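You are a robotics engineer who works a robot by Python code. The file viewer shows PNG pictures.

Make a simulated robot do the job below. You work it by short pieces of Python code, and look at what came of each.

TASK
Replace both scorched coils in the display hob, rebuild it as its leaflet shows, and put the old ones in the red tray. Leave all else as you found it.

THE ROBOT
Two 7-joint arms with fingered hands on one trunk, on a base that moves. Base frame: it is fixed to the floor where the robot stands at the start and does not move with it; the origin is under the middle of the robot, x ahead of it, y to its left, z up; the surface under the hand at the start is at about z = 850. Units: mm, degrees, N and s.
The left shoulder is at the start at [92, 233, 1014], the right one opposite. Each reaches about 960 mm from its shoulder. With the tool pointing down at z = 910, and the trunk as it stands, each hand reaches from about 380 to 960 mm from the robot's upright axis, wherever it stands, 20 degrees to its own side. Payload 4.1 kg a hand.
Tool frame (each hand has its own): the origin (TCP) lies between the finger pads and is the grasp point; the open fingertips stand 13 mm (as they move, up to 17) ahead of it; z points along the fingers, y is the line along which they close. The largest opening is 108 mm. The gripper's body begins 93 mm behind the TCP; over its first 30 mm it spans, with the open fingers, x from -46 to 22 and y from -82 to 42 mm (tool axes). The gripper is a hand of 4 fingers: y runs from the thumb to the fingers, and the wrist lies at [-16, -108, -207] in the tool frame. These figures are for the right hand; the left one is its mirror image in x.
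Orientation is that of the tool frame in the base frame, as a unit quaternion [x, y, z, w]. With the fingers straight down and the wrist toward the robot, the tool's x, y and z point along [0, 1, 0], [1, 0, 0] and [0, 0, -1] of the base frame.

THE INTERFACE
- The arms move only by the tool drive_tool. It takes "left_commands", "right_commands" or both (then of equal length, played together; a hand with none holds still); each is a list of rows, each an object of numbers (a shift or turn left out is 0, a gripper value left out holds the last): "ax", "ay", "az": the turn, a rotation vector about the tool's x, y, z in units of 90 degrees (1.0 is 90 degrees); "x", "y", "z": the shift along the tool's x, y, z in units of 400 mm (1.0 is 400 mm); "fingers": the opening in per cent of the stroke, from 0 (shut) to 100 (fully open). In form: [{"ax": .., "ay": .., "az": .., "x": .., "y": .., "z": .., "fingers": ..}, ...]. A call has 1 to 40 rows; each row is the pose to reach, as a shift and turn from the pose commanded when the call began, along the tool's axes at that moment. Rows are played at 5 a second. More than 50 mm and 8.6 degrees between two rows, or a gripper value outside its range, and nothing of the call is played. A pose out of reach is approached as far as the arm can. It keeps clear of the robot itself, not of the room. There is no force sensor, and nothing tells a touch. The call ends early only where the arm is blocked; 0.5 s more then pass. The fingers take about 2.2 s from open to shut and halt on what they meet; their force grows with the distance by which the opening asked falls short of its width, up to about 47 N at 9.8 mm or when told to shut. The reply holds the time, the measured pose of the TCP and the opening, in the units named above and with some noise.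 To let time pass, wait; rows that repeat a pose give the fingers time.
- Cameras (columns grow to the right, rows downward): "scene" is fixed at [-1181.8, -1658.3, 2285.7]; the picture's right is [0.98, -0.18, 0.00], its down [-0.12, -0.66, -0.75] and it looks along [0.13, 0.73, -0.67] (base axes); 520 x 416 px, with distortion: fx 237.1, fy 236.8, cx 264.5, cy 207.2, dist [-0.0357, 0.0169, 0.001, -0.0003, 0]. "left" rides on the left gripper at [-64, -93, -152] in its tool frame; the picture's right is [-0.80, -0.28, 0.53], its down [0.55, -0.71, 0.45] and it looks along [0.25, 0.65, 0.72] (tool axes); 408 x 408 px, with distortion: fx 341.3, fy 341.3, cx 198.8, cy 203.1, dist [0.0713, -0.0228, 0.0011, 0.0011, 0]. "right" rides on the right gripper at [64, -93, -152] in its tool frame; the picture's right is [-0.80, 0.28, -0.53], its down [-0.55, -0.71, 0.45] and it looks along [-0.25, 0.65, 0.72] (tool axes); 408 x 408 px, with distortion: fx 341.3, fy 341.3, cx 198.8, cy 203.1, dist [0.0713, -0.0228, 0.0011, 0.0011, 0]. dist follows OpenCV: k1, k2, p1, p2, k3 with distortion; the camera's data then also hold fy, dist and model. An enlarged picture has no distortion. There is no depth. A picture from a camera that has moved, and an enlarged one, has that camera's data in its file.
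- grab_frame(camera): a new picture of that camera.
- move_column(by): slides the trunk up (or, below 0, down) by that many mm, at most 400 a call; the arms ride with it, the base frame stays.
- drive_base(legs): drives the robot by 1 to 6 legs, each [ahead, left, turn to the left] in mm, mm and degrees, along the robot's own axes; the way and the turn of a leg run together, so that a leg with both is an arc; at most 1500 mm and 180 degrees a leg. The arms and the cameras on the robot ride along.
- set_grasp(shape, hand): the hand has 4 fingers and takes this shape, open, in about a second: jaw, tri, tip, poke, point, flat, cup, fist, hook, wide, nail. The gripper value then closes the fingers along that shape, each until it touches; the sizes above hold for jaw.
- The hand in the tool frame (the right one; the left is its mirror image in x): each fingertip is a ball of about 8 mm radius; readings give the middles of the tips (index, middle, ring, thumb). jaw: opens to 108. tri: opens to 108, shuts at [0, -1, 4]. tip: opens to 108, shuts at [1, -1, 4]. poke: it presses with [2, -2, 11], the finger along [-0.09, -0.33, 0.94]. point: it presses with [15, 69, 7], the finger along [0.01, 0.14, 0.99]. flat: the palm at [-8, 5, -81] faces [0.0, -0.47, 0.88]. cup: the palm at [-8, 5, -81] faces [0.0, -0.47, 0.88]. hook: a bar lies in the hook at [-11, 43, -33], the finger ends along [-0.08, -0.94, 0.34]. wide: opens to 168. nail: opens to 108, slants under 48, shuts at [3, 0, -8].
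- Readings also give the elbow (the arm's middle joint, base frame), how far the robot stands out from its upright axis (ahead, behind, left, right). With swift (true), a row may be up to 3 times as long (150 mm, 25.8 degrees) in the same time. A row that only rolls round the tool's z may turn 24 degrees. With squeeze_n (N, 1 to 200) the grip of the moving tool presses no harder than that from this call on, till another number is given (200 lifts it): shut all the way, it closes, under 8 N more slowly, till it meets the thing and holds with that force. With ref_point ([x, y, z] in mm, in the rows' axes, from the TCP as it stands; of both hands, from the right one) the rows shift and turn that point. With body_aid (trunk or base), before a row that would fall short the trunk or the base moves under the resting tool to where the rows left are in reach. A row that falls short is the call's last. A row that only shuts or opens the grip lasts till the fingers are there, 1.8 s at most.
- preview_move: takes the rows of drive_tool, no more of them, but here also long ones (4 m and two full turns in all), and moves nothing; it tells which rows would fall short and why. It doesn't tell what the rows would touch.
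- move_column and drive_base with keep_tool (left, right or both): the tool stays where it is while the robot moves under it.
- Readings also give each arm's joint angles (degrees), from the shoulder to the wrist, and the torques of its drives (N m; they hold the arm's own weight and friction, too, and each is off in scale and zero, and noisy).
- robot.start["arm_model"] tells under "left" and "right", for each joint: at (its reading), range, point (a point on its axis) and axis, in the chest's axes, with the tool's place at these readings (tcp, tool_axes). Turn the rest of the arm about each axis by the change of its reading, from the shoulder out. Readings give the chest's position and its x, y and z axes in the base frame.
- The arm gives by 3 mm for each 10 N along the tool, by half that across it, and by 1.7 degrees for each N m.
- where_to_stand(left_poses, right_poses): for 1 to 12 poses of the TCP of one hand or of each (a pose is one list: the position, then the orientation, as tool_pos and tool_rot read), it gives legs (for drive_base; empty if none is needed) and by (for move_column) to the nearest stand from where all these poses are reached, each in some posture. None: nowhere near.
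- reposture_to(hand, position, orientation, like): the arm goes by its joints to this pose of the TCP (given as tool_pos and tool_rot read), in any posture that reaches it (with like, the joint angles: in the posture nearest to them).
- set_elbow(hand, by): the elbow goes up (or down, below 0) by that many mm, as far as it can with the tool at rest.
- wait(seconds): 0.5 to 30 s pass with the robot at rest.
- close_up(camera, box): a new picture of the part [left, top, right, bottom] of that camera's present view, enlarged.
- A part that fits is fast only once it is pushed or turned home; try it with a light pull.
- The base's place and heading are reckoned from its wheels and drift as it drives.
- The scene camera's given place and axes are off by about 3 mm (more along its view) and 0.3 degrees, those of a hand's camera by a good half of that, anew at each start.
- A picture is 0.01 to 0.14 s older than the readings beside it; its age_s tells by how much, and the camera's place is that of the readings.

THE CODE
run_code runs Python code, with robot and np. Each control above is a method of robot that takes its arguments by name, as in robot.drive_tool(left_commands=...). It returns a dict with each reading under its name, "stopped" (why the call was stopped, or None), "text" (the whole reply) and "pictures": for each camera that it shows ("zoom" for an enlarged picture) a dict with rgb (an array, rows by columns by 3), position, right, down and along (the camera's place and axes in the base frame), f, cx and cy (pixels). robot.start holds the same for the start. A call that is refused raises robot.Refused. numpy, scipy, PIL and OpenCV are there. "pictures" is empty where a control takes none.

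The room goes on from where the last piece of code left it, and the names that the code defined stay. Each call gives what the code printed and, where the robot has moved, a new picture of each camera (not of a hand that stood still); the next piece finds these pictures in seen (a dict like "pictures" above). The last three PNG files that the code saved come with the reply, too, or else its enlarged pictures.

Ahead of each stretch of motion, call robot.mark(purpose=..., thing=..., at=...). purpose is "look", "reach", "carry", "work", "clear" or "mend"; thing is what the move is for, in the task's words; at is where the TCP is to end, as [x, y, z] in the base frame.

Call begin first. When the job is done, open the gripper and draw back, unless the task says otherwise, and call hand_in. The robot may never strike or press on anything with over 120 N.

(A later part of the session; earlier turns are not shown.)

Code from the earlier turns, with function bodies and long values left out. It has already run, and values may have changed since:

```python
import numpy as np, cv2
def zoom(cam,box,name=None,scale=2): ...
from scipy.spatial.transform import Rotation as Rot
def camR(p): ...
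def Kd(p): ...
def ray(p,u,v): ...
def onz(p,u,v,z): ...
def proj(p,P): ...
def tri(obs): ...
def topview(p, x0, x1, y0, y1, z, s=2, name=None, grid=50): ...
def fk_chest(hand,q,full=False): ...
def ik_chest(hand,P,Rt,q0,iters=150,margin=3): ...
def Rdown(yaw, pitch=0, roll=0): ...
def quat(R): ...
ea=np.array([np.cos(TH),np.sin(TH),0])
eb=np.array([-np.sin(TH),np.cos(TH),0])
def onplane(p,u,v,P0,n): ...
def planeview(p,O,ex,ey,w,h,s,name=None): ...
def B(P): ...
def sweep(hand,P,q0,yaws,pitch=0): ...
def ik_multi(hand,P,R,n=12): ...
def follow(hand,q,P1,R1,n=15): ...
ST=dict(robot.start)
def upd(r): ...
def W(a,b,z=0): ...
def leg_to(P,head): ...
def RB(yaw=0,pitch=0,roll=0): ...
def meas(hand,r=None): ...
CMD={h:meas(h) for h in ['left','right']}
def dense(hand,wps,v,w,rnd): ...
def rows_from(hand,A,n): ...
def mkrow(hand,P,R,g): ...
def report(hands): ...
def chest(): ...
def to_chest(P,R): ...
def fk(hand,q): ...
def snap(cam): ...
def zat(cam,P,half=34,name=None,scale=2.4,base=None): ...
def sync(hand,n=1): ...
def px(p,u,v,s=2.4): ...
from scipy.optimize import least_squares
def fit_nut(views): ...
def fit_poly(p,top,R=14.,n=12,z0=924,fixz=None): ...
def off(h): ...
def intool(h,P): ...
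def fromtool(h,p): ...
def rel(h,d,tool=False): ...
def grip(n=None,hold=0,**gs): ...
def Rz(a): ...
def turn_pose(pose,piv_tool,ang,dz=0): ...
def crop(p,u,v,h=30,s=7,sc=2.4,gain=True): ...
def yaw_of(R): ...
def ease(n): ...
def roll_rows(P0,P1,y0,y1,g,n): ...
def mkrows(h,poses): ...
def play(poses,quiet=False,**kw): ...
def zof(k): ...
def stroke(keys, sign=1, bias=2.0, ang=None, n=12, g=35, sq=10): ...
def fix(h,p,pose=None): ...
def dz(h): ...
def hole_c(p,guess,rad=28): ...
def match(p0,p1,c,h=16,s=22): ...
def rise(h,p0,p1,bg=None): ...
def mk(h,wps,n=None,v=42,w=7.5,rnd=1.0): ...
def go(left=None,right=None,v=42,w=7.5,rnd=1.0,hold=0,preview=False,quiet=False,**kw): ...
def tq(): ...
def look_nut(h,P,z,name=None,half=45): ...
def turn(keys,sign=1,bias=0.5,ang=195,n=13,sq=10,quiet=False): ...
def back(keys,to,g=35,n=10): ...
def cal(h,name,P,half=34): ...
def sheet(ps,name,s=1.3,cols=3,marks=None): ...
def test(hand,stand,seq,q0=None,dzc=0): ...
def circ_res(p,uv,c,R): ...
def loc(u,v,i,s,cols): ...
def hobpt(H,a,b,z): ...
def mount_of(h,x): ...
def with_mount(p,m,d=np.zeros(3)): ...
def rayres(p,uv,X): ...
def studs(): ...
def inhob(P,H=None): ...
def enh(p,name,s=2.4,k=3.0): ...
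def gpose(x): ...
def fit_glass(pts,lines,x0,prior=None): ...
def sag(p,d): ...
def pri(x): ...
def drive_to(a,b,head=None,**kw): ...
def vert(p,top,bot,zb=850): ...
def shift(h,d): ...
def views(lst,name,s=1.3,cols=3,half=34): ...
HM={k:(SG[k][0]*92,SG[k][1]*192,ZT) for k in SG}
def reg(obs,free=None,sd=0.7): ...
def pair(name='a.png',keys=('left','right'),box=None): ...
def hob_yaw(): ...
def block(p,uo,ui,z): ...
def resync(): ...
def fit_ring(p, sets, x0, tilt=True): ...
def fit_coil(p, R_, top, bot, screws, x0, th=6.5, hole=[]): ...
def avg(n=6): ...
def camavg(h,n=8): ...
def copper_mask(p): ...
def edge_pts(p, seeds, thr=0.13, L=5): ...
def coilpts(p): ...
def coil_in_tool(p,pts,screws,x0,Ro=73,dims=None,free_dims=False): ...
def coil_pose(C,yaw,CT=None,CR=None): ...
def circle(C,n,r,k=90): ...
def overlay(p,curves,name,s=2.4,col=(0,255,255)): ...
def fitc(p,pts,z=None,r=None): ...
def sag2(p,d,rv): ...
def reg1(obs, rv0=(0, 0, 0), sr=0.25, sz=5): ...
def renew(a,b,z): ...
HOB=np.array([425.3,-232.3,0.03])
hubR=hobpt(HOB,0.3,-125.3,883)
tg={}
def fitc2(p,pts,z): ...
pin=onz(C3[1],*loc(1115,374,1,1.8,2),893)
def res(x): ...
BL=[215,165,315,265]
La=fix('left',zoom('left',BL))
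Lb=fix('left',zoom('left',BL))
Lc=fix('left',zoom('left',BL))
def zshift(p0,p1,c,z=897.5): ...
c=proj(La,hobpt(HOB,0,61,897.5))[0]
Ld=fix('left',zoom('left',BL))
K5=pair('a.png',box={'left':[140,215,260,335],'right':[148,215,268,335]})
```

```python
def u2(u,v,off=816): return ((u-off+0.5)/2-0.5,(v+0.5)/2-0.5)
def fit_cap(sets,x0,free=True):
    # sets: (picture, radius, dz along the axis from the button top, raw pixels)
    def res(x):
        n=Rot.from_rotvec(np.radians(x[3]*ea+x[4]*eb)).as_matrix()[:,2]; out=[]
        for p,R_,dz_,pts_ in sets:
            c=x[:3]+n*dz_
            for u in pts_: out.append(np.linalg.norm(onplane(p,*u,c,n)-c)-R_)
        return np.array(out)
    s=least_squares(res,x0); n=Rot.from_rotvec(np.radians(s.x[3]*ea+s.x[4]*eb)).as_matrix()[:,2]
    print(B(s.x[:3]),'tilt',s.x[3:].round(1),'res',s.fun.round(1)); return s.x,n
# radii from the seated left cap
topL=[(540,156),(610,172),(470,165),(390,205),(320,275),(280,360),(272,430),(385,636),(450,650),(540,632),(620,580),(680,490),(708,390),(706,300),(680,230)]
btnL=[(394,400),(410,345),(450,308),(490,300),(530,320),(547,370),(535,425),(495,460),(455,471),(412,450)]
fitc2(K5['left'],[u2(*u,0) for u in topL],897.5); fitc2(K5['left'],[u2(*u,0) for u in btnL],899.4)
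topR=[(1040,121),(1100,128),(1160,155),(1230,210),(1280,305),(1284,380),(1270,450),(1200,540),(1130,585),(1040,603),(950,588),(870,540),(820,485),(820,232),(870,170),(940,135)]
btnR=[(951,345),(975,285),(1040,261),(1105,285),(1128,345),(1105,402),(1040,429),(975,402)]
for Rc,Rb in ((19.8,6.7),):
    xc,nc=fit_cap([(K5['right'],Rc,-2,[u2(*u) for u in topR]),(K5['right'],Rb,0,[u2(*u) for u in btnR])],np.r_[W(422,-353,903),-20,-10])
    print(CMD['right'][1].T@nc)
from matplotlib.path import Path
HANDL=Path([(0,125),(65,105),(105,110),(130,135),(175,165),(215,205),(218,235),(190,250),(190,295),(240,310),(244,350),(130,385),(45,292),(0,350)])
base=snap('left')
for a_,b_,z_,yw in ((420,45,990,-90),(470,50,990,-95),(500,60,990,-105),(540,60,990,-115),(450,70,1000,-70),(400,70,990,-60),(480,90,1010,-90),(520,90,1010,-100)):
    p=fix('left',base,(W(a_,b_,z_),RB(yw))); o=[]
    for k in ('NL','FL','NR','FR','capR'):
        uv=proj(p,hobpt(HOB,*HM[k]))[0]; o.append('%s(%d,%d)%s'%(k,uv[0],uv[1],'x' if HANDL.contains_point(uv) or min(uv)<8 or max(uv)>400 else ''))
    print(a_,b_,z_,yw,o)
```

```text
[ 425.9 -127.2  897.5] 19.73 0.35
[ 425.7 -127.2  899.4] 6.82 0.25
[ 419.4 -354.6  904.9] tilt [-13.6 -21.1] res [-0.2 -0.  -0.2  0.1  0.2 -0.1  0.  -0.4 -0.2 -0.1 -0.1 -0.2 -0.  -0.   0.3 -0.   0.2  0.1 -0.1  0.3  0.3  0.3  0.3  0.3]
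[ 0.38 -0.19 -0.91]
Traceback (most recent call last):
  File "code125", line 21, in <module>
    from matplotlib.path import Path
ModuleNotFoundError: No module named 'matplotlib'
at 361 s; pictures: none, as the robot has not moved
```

```python
HANDL=np.array([(0,125),(65,105),(105,110),(130,135),(175,165),(215,205),(218,235),(190,250),(190,295),(240,310),(244,350),(130,385),(45,292),(0,350)],np.float32)
HANDR=HANDL*[-1,1]+[404,0]; HANDR=HANDR.astype(np.float32)
def vis(h,P,R,pts):
    p=fix(h,basep[h],(P,R)); o=[]
    for k,X in pts.items():
        uv=proj(p,X)[0]; hid=cv2.pointPolygonTest(HANDL if h=='left' else HANDR,(float(uv[0]),float(uv[1])),True)>-8 or min(uv)<10 or max(uv)>398
        o.append('%s(%d,%d)%s'%(k,uv[0],uv[1],'x' if hid else ''))
    return o
basep={h:snap(h) for h in CMD}
pts={k:hobpt(HOB,*HM[k]) for k in ('NL','FL','NR','FR','capR')}
for a_,b_,z_,yw in ((420,45,990,-90),(470,50,990,-95),(500,60,990,-105),(540,60,990,-115),(450,70,1000,-70),(400,70,990,-60),(480,90,1010,-90),(520,90,1010,-100),(540,50,990,-90),(560,40,990,-100),(540,40,980,-80)):
    print(a_,b_,z_,yw,vis('left',W(a_,b_,z_),RB(yw),pts))
for yw in (-15,0,15,30,45,60,90): print('right',yw,vis('right',hobpt(HOB,0,0,945),RB(yw),pts))
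```

```text
420 45 990 -90 ['NL(310,152)', 'FL(132,273)x', 'NR(181,-4)x', 'FR(92,76)', 'capR(152,67)']
470 50 990 -95 ['NL(347,107)', 'FL(168,247)x', 'NR(183,-11)x', 'FR(96,73)', 'capR(158,58)']
500 60 990 -105 ['NL(329,78)', 'FL(177,234)x', 'NR(150,9)x', 'FR(73,95)', 'capR(134,74)']
540 60 990 -115 ['NL(316,51)', 'FL(193,215)x', 'NR(124,29)', 'FR(55,116)x', 'capR(116,88)']
450 70 1000 -70 ['NL(408,127)x', 'FL(188,202)x', 'NR(314,-97)x', 'FR(192,-11)x', 'capR(257,-11)x']
400 70 990 -60 ['NL(360,150)', 'FL(159,190)x', 'NR(345,-121)x', 'FR(210,-37)x', 'capR(272,-28)x']
480 90 1010 -90 ['NL(354,91)', 'FL(183,210)x', 'NR(211,-30)x', 'FR(124,49)', 'capR(183,38)']
520 90 1010 -100 ['NL(349,63)', 'FL(198,201)x', 'NR(181,-10)x', 'FR(104,70)', 'capR(163,52)']
540 50 990 -90 ['NL(466,41)x', 'FL(239,194)', 'NR(248,-68)x', 'FR(148,24)', 'capR(217,8)x']
560 40 990 -100 ['NL(438,23)x', 'FL(246,194)', 'NR(206,-38)x', 'FR(120,53)', 'capR(186,31)']
540 40 980 -80 ['NL(554,47)x', 'FL(255,192)', 'NR(315,-119)x', 'FR(189,-15)x', 'capR(266,-28)x']
right -15 ['NL(-10000,-10000)x', 'FL(-152,14)x', 'NR(412,496)x', 'FR(353,242)x', 'capR(297,330)x']
right 0 ['NL(-10000,-10000)x', 'FL(-40,3)x', 'NR(404,610)x', 'FR(378,300)x', 'capR(298,376)']
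right 15 ['NL(-345,97)x', 'FL(48,12)', 'NR(364,737)x', 'FR(398,370)x', 'capR(289,426)x']
right 30 ['NL(-206,27)x', 'FL(120,32)', 'NR(-10000,-10000)x', 'FR(411,455)x', 'capR(268,478)x']
right 45 ['NL(-83,4)x', 'FL(178,58)', 'NR(-10000,-10000)x', 'FR(410,560)x', 'capR(232,528)x']
right 60 ['NL(14,7)x', 'FL(227,89)', 'NR(-10000,-10000)x', 'FR(385,684)x', 'capR(180,568)x']
right 90 ['NL(155,46)', 'FL(305,165)x', 'NR(-10000,-10000)x', 'FR(-10000,-10000)x', 'capR(33,583)x']
at 361 s; pictures: none, as the robot has not moved
```

```python
robot.mark(purpose='clear',thing='left sensor cap',at=[float(v) for v in W(420,45,990)])
P0=CMD['left'][0]
wl=[(P0+[0,0,45],None,None,18),(W(422,-80,975),RB(-45),40),(W(420,45,990),RB(-90),35)]
if go(left=wl,preview=True):
    go(left=wl)
    C5=views([('left','capR',hobpt(HOB,*HM['capR'])),('left','capL',hobpt(HOB,*HM['capL'])),('left','NL',hobpt(HOB,*HM['NL'])),('left','FR',hobpt(HOB,*HM['FR']))],'v.png',1.8,2,34)
```

```text
13 rows; every row is in reach
left B [420.7  43.7 990.5] meas-cmd [ 0.4  -1.47  0.5 ] rot [-0.31  0.27  0.11] w 38.4 q [63, 90, -72, 117, 128, -54, -65]
at 364 s; pictures: scene, left, v.png
```

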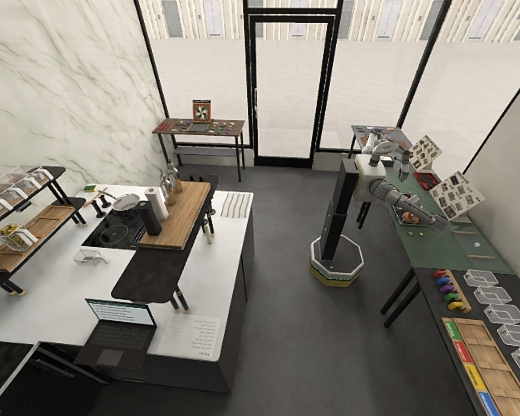

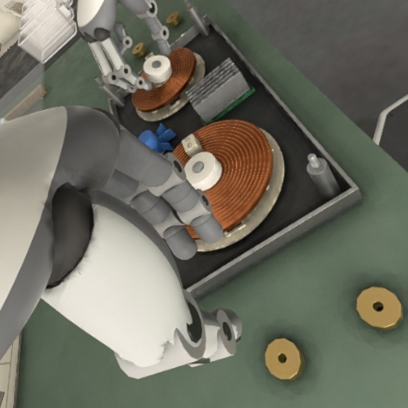

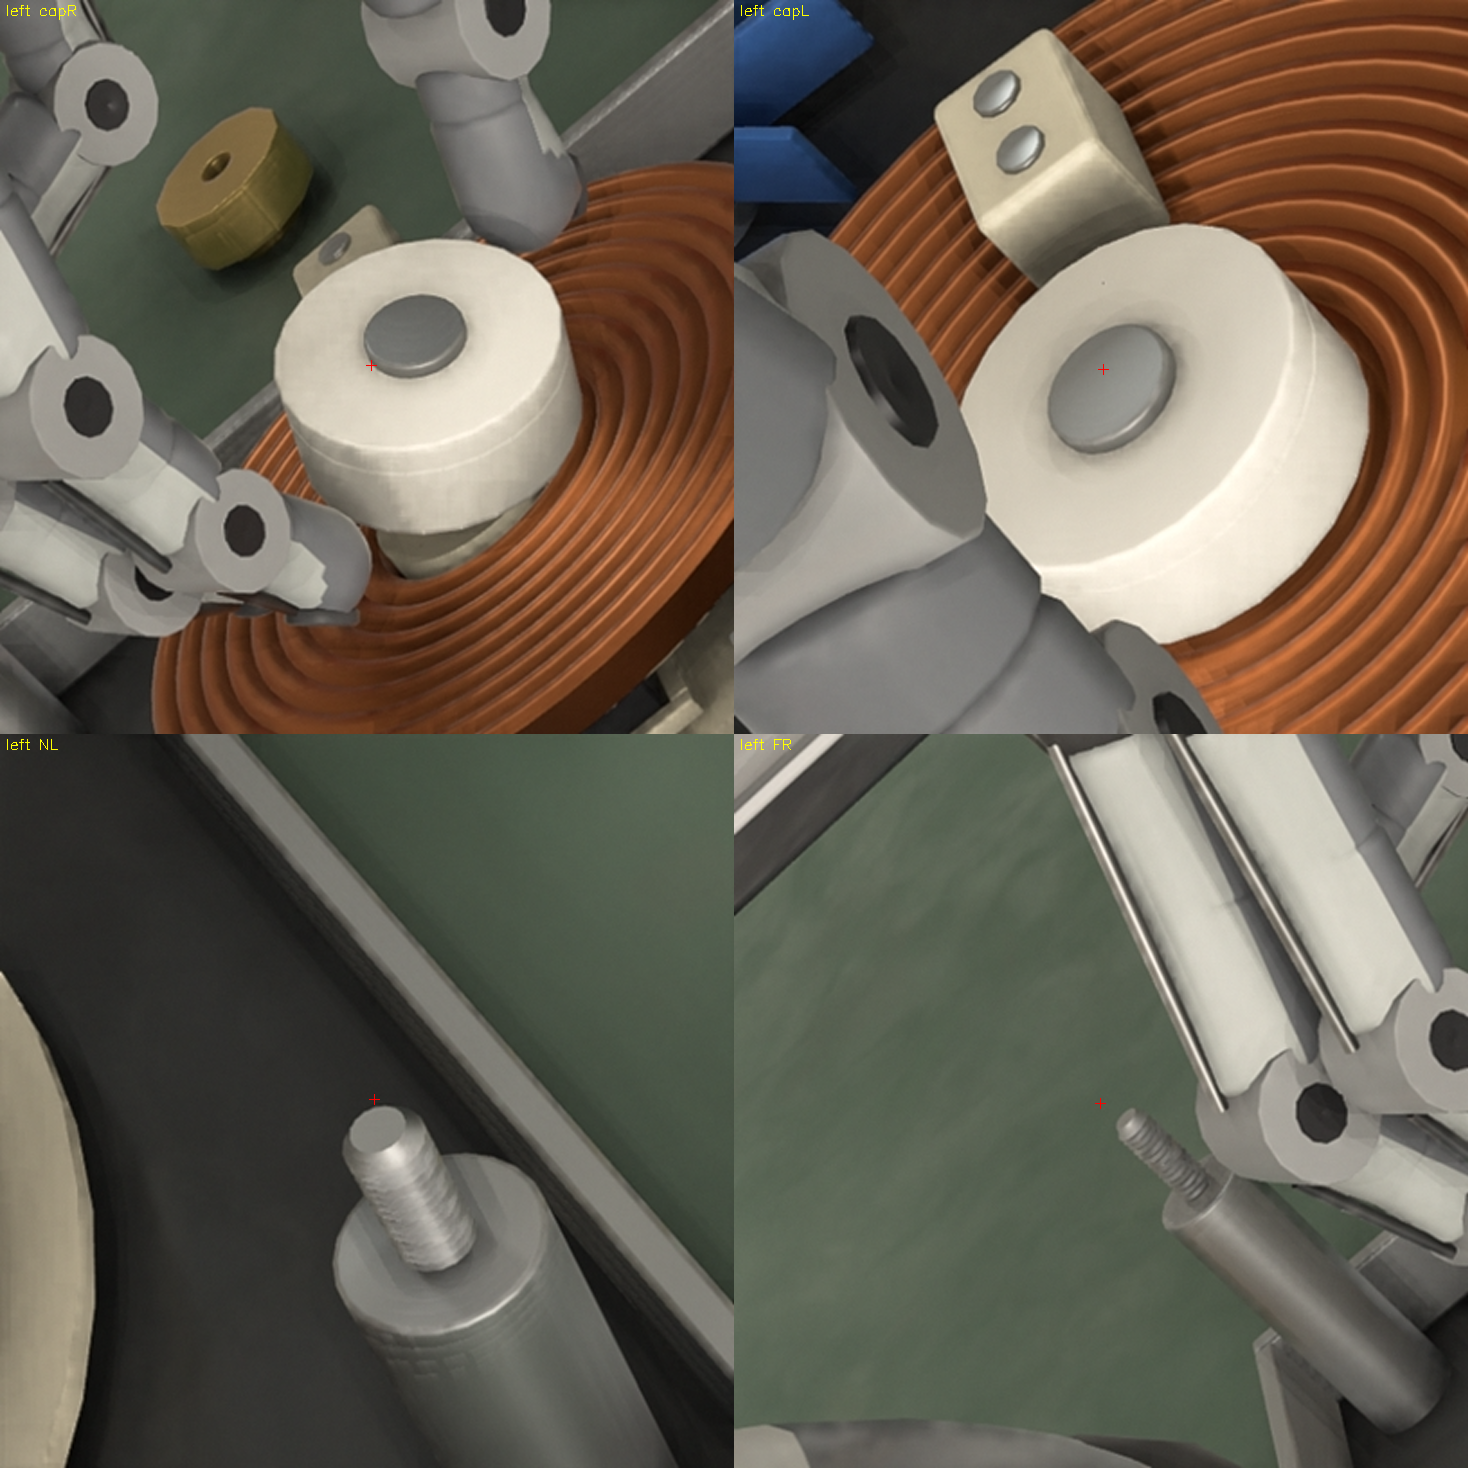

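```python
oo=[(C5[1],loc(1108,383,1,1.8,2)),(C5[2],loc(378,1130,2,1.8,2)),(C5[3],loc(1127,1120,3,1.8,2))]
xl=reg1(oo,rv0=(-0.2,0.2,0))
# bring the left view into the right hand's frame
HR=np.array([426.1,-233.1,0.03])
dL=hobpt(HR,0.3,-125.3,0)-hobpt(xl[:3],0.3,-125.3,0)+[0,0,xl[3]]
pl=sag2(C5[0],dL,xl[4:7])
topl=[(275,365),(285,322),(325,277),(390,245),(450,239),(510,252),(550,283),(562,325),(548,370),(500,415),(430,443),(360,447),(305,428),(280,395)]
botl=[(305,490),(345,518),(400,533),(460,528),(520,503),(565,462),(582,415)]
l0=lambda L:[loc(*u,0,1.8,2) for u in L]
print(tri([(pl,*loc(415,330,0,1.8,2)),(K5['right'],*u2(1040,345))]),B(tri([(pl,*loc(415,330,0,1.8,2)),(K5['right'],*u2(1040,345))])[0]))
xc,nc=fit_cap([(K5['right'],19.75,-2,[u2(*u) for u in topR]),(K5['right'],6.8,0,[u2(*u) for u in btnR]),(pl,19.75,-2,l0(topl)),(pl,19.9,-16,l0(botl))],xc)
print('n',B(nc*100),'mouth',B(xc[:3]-16*nc),'pin',B(pin))
F=views([('right','fan',hobpt(HOB,50,-30,890)),('left','fan',hobpt(HOB,50,-30,890))],'v.png',2,2,55)
```

```text
hob [ 425.04 -232.44   -0.28] dz 0.32 +- 1.38 rv [-0.46  0.32 -0.  ] res [ 0.27  0.42 -0.21 -0.26 -0.09 -0.18]
(array([ 318.34, -447.39,  905.18]), [0.03, 0.03]) [ 419.  -354.9  905.2]
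[ 419.2 -354.5  905.2] tilt [-14.7 -21.6] res [-0.2 -0.  -0.2 -0.   0.1 -0.2  0.  -0.3 -0.1  0.   0.  -0.1  0.1  0.1  0.5  0.1  0.1 -0.1 -0.3  0.1  0.1  0.3  0.3  0.3 -0.   0.2  0.3  0.4  0.2  0.3  0.5  0.3  0.  -0.6 -0.8 -0.2  0.4  0.2  1.3
  0.6  0.6  0.5  0.5  0.5  0.3]
n [-36.5  24.8  89.8] mouth [ 425.  -358.5  890.9] pin [ 426.4 -358.4  893. ]
at 364 s; pictures: v.png
```

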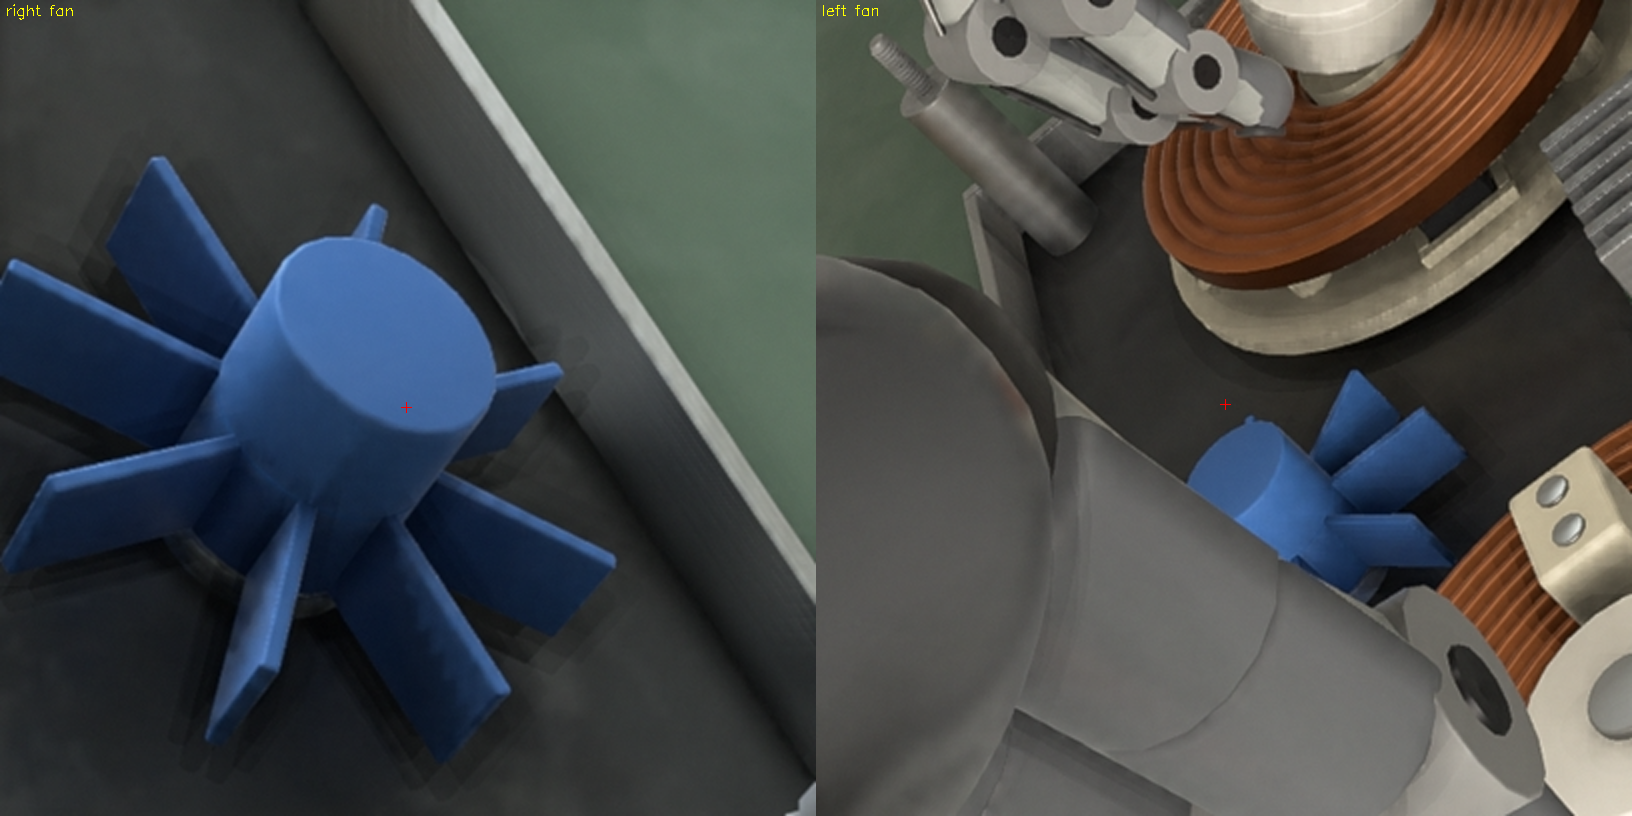

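```python
robot.mark(purpose='mend',thing='right sensor cap',at=[float(v) for v in pin+[0,0,5]])
TH58=np.array([-3.6,-39.6,3.0])
def thumb_at(cen,ang,r,yaw,z=897.8):
    R=RB(yaw); T=cen+W(r*np.cos(np.radians(ang)),r*np.sin(np.radians(ang)),0); P=T-R@TH58; P[2]=z; return P,R
cen=W(421.5,-356,0)
w1=[(CMD['right'][0],RB(31),58),(*thumb_at(cen,205,36,28,900),58,6),(*thumb_at(cen,175,34,24),58,8),(*thumb_at(cen,150,33,22),58,8)]
print(go(right=w1,preview=True))
print([j['range'] for j in robot.start['arm_model']['right']['joints']] if 'joints' in robot.start['arm_model']['right'] else robot.start['arm_model']['right'].keys())
```

```text
9 rows; every row is in reach
True
dict_keys(['at', 'range', 'point', 'axis', 'slides', 'tcp', 'tool_axes'])
at 364 s; pictures: scene
```

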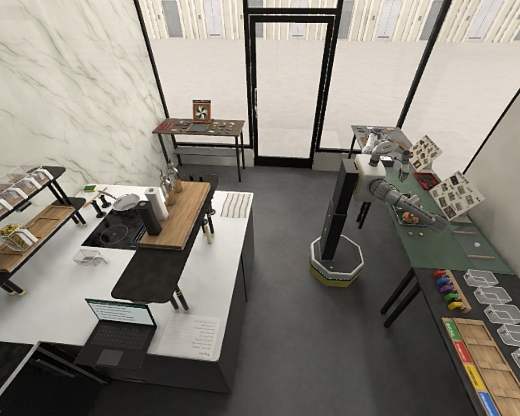

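```python
print(robot.start['arm_model']['right']['range'])
go(right=w1); print(ST['right_fingertips'])
M1=views([('left','capR',xc[:3]),('right','capR',xc[:3])],'v.png',2,2,60)
```

```text
[[-66.0, 170.0], [-23.0, 147.0], [-147.0, 147.0], [2.0, 144.0], [-164.0, 164.0], [-115.0, 115.0], [-172.0, 172.0]]
right B [ 427.2 -319.2  898.6] meas-cmd [-0.61  2.63  0.8 ] rot [0.07 0.25 0.08] w 61.5 q [66, 42, -95, 130, 21, -75, 95]
[[10.0, 37.3, 3.4], [-9.6, 39.1, 3.8], [-27.3, -7.2, -60.3], [-3.9, -38.7, 3.2]]
at 367 s; pictures: scene, right, v.png
```

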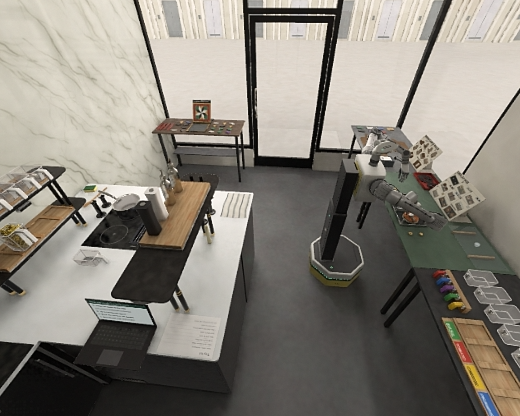

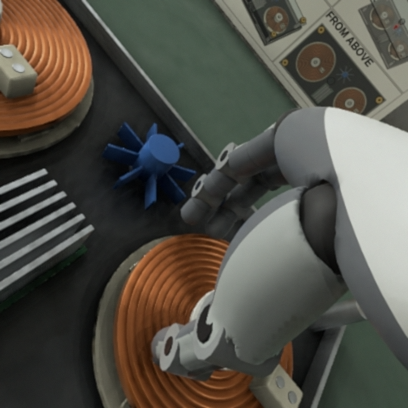

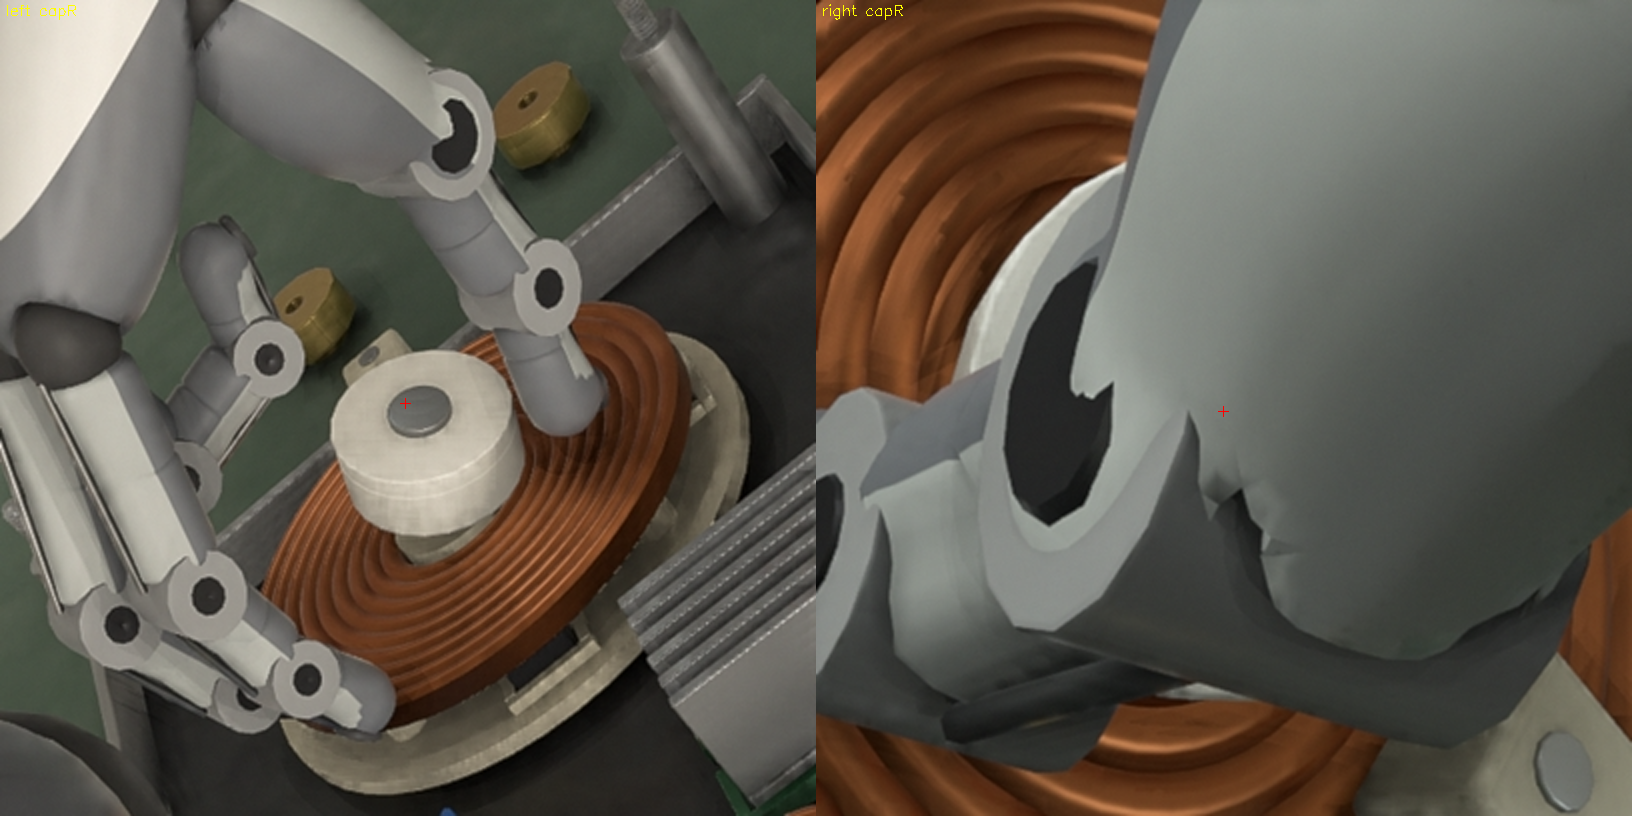

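```python
pin0=np.r_[pin[:2],0]
go(right=[(*thumb_at(pin0,148,29.0,22),58,2.0)]); tq()
M2=views([('left','capR',xc[:3]),('right','capR',xc[:3])],'v.png',2,2,60)
```

```text
right B [ 434.  -325.3  898.6] meas-cmd [-3.21  0.62  0.8 ] rot [0.07 0.25 0.08] w 61.5 q [67, 43, -96, 130, 22, -74, 94]
left [11.37, 7.5, 8.52, -0.25, 0.03, 0.42, 0.05]
right [17.99, 5.97, 7.41, 2.25, -1.66, 0.01, 0.06]
at 368 s; pictures: scene, right, v.png
```

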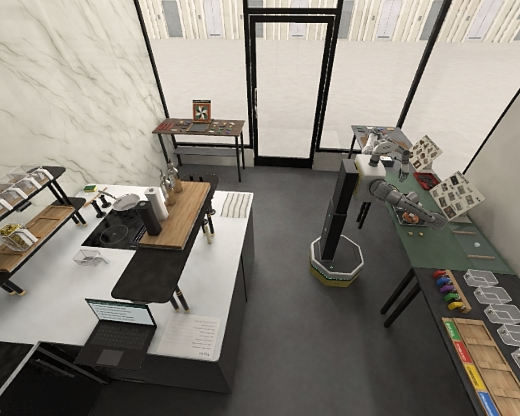

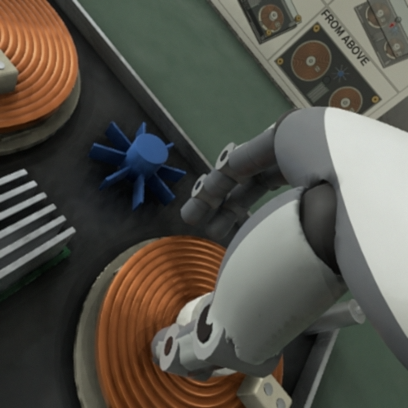

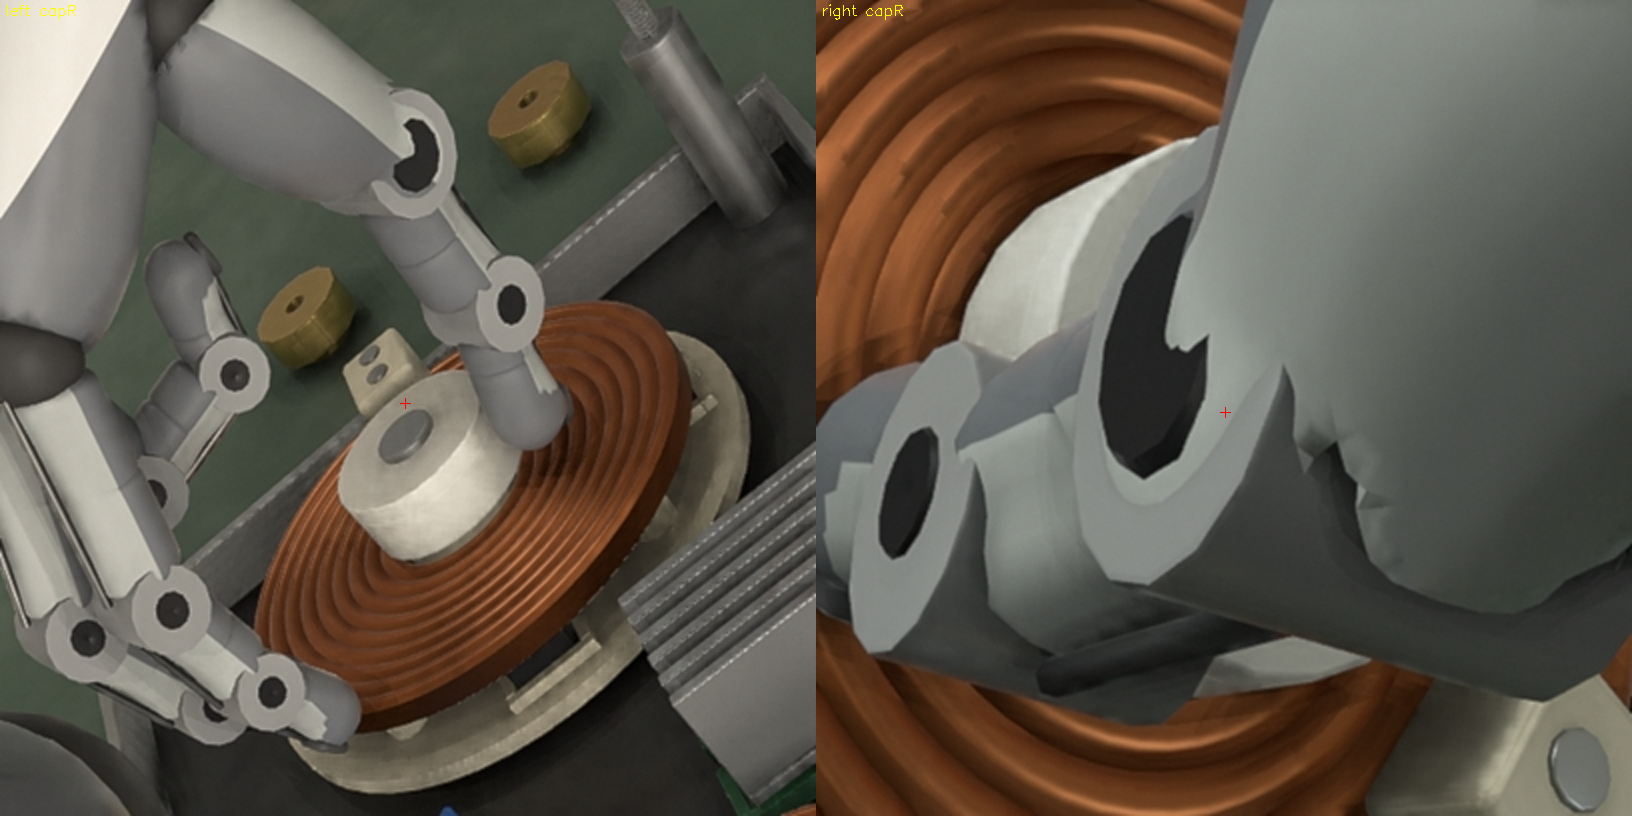

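```python
go(right=[(*thumb_at(pin0,148,35,22,899),58,4.0)])
M3=views([('left','capR',hobpt(HOB,*HM['capR'])),('left','capL',hobpt(HOB,*HM['capL']))],'v.png',2,2,34)
```

```text
right B [ 429.9 -321.6  898.5] meas-cmd [-2.06  0.88 -0.5 ] rot [0.07 0.25 0.08] w 61.5 q [67, 43, -96, 130, 22, -75, 95]
at 369 s; pictures: scene, right, v.png
```

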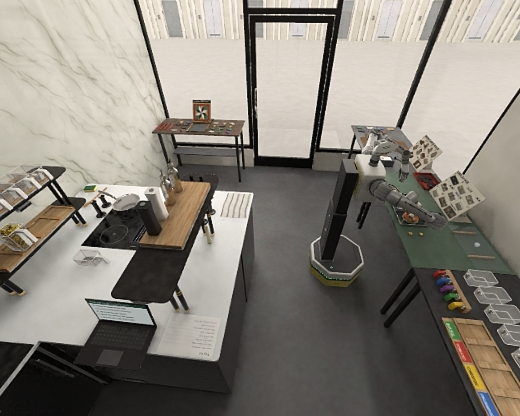

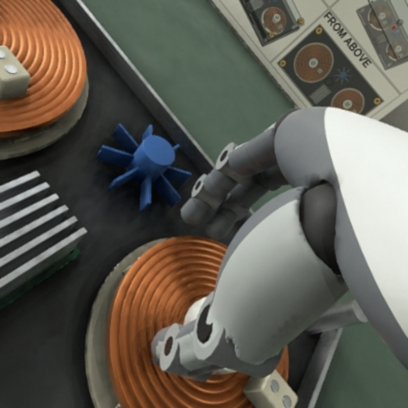

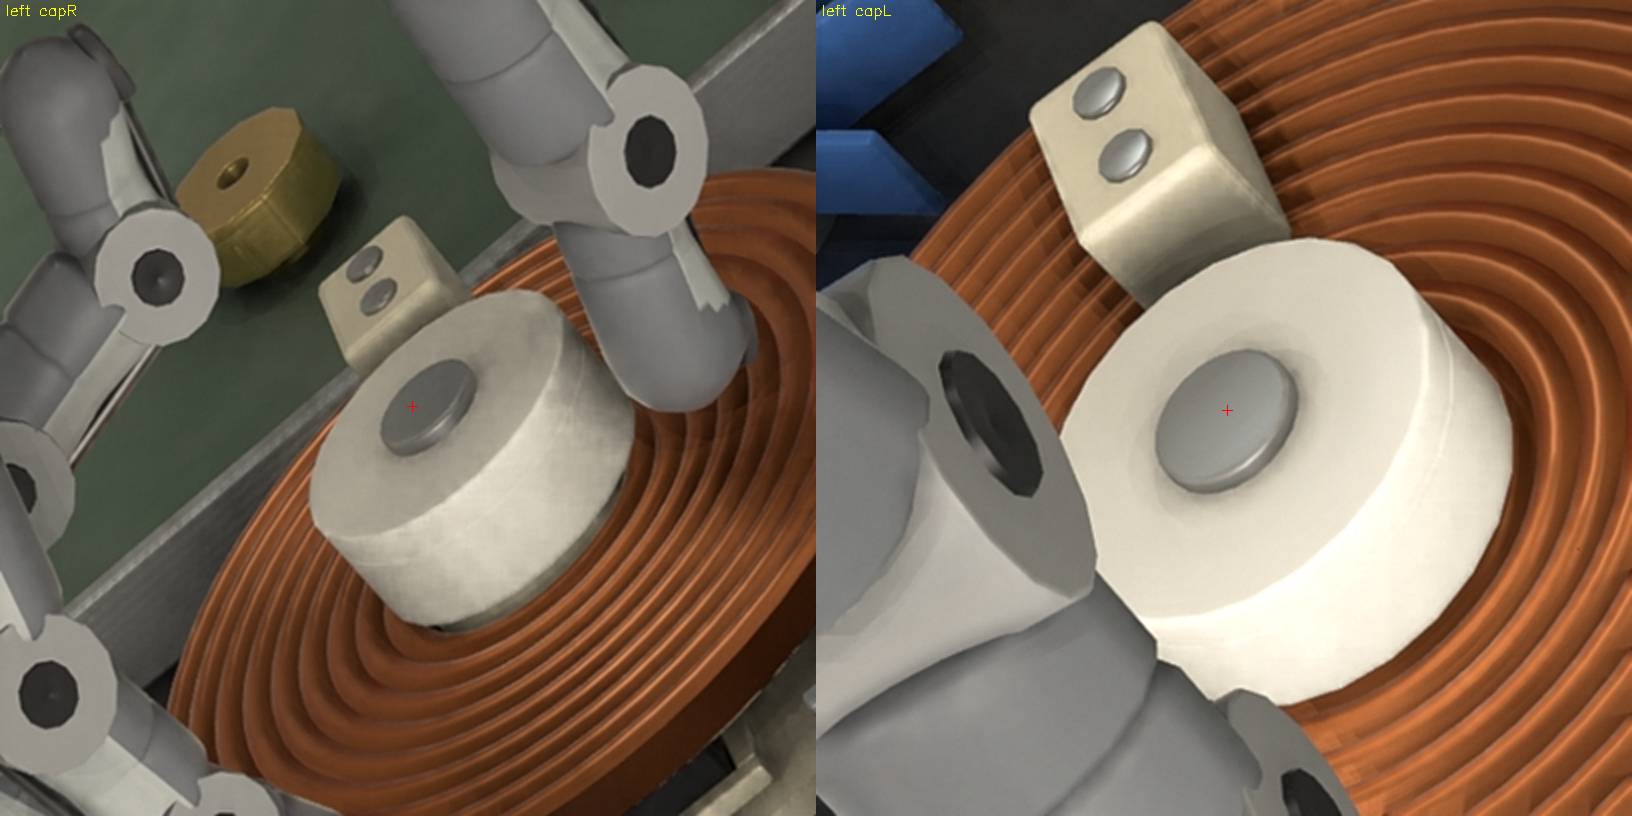

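```python
pl=sag2(M3[0],dL,xl[4:7])
o,r=ray(pl,*loc(427,405,0,2,2)); t=((pin-o)[:2]@r[:2])/(r[:2]@r[:2]); X=o+r*t; print('on axis',B(X))
l0=lambda L:[loc(*u,0,2,2) for u in L]
topl=[(309,495),(320,445),(360,380),(420,327),(480,295),(520,289),(550,298),(563,325),(555,375),(515,440),(450,503),(390,533),(340,538),(316,522)]
botl=[(400,617),(440,628),(490,615),(550,575),(605,510),(633,445),(635,410)]
xc2,nc2=fit_cap([(pl,19.75,-2,l0(topl)),(pl,19.9,-15.5,l0(botl))],np.r_[X,0,0])
print('screws',B(onz(pl,*loc(377,296,0,2,2),897.5)),B(onz(pl,*loc(364,263,0,2,2),897.5)))
R6=fix('right',zoom('right',[150,270,288,408],'r1.png',2.4))
zat('scene',hubR,20,'sc.png',2)
```

```text
on axis [ 425.6 -358.5  902.6]
[ 423.  -338.4  912.6] tilt [-0.6  0. ] res [-0.7 -0.1  0.7  0.1 -0.3 -0.7 -0.6 -0.8 -0.7 -0.9 -0.7 -1.1 -1.  -0.8 -0.7  0.3  1.3  1.6  0.8 -0.1 -0.4]
screws [ 427.  -401.9  897.5] [ 426.8 -412.   897.5]
at 369 s; pictures: r1.png, sc.png
```

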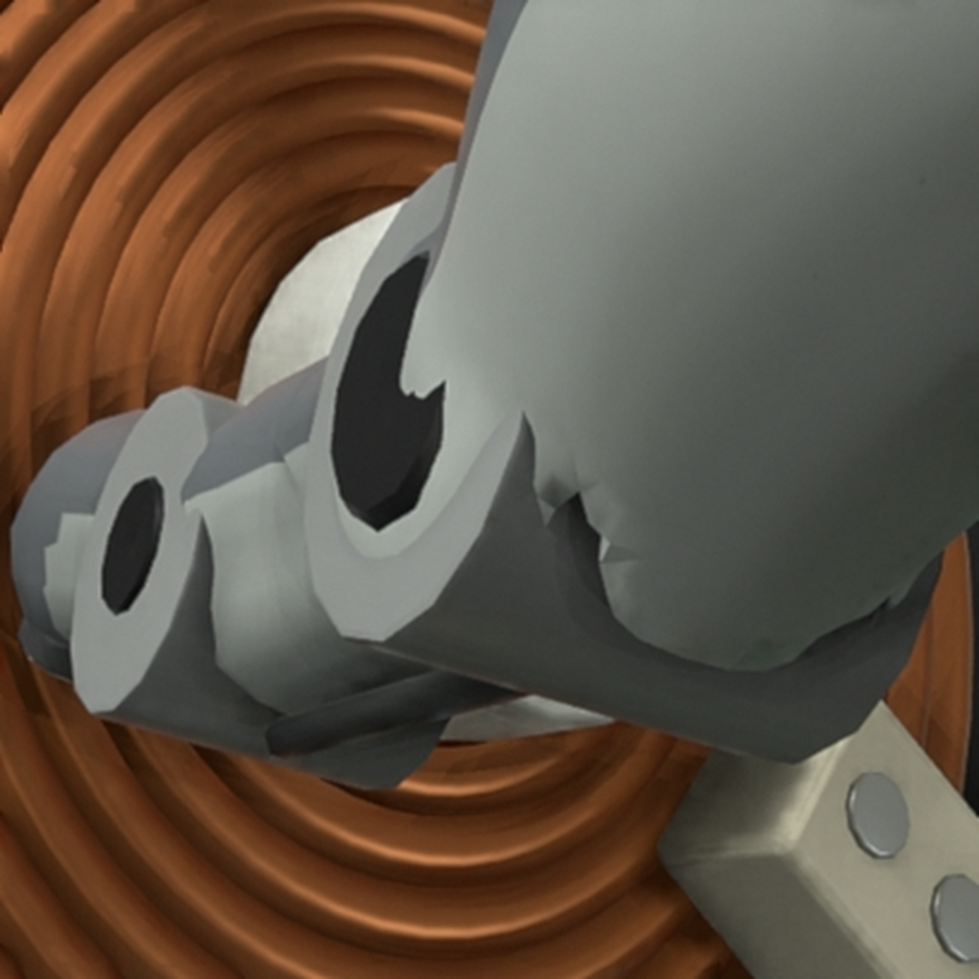

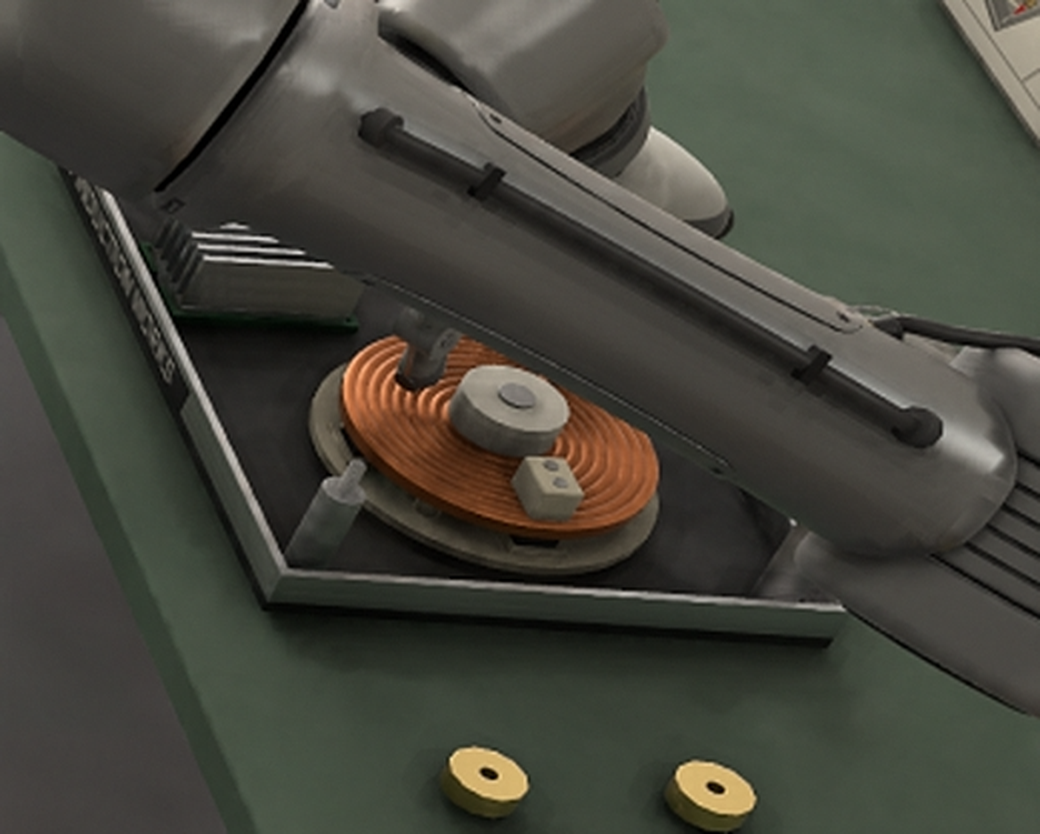

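```python
robot.mark(purpose='work',thing='press right sensor cap home',at=[float(v) for v in np.r_[pin[:2],910]])
P0=CMD['right'][0]; Pp=np.r_[pin[:2],0]+W(1.0,-0.8,0)
go(right=[(P0+[0,0,24],RB(24),58,14),(Pp+[0,0,921],RB(30),8,14),(Pp+[0,0,915],RB(30),8,4),(Pp+[0,0,904.5],RB(30),8,2.5)]); tq(); print(ST['right_fingertips'])
M4=views([('left','capR',hobpt(HOB,*HM['capR'])),('right','capR',hobpt(HOB,*HM['capR']))],'v.png',2,2,44)
```

```text
right B [ 424.6 -357.7  911.1] meas-cmd [-2.29  2.11  6.6 ] rot [ 0.23 -0.46 -0.35] w 6.7 q [67, 51, -96, 134, 20, -66, 87]
left [11.44, 7.48, 9.63, -0.51, -0.02, 0.47, -0.06]
right [10.37, 4.94, 1.88, 1.86, 0.65, 0.28, -0.11]
[[8.6, 10.4, 3.7], [-9.2, 11.2, 3.9], [-27.3, -7.2, -60.3], [1.8, -9.4, 2.4]]
at 373 s; pictures: scene, right, v.png
```

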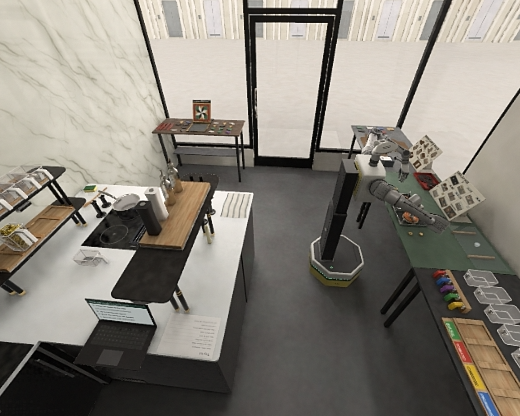

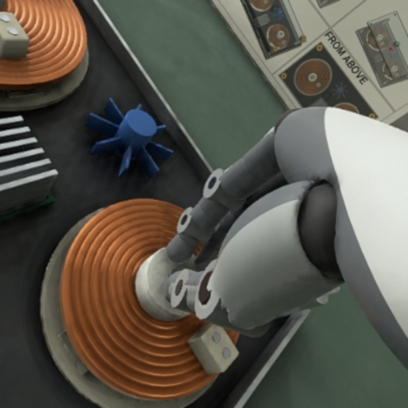

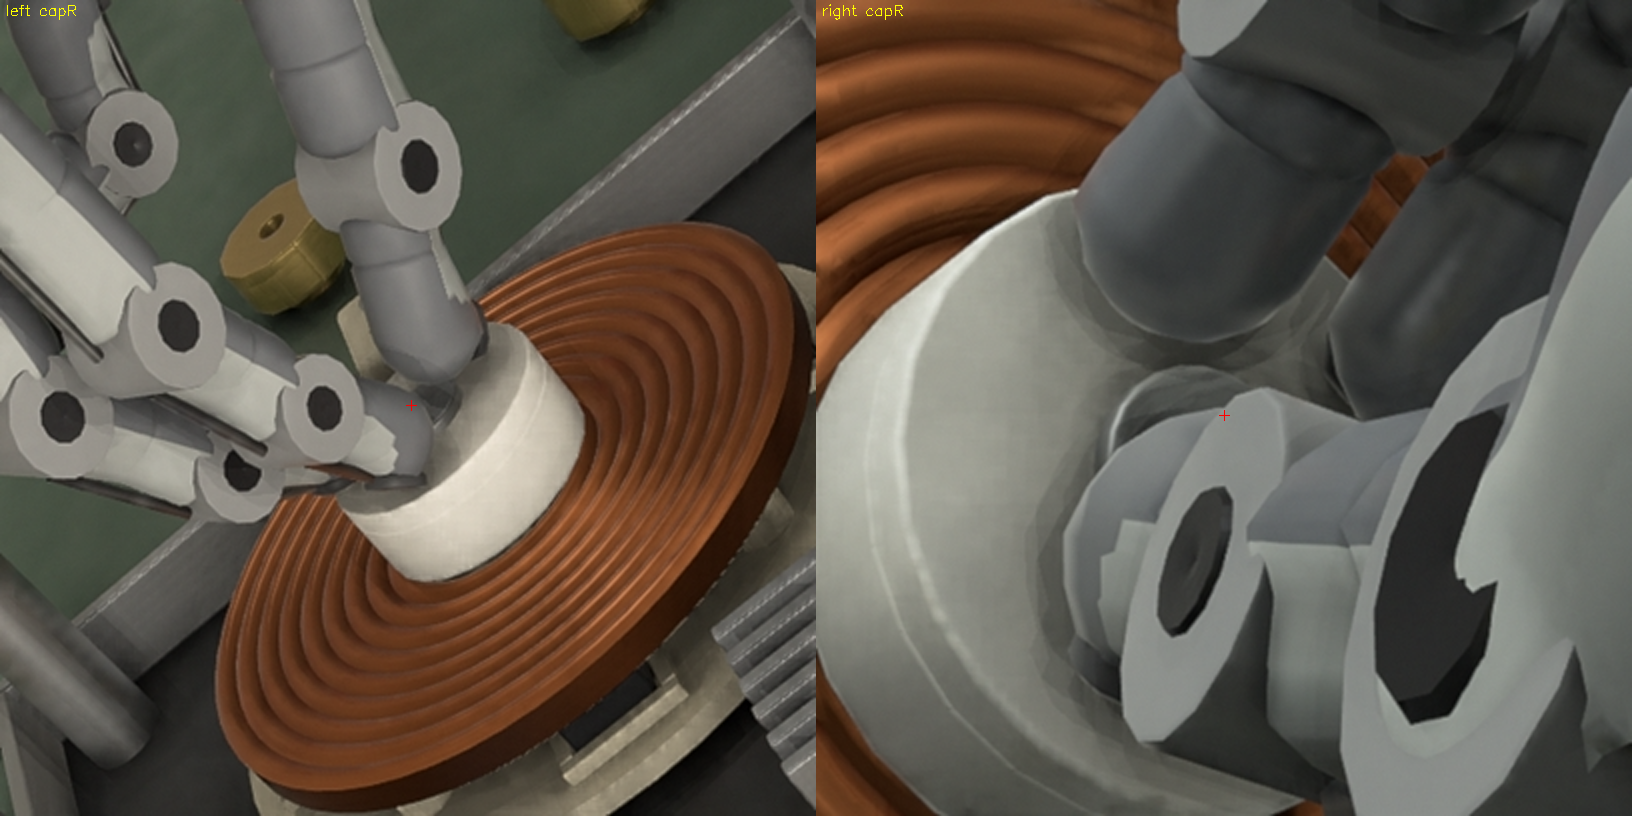

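```python
R7=fix('right',zoom('right',[40,180,268,408],'r1.png',2.4))
L7=fix('left',zat('left',hobpt(HOB,0.3,-125.3,885),52,'l1.png',2.4,base=fix('left',snap('left'))))
```

```text
at 373 s; pictures: r1.png, l1.png
```

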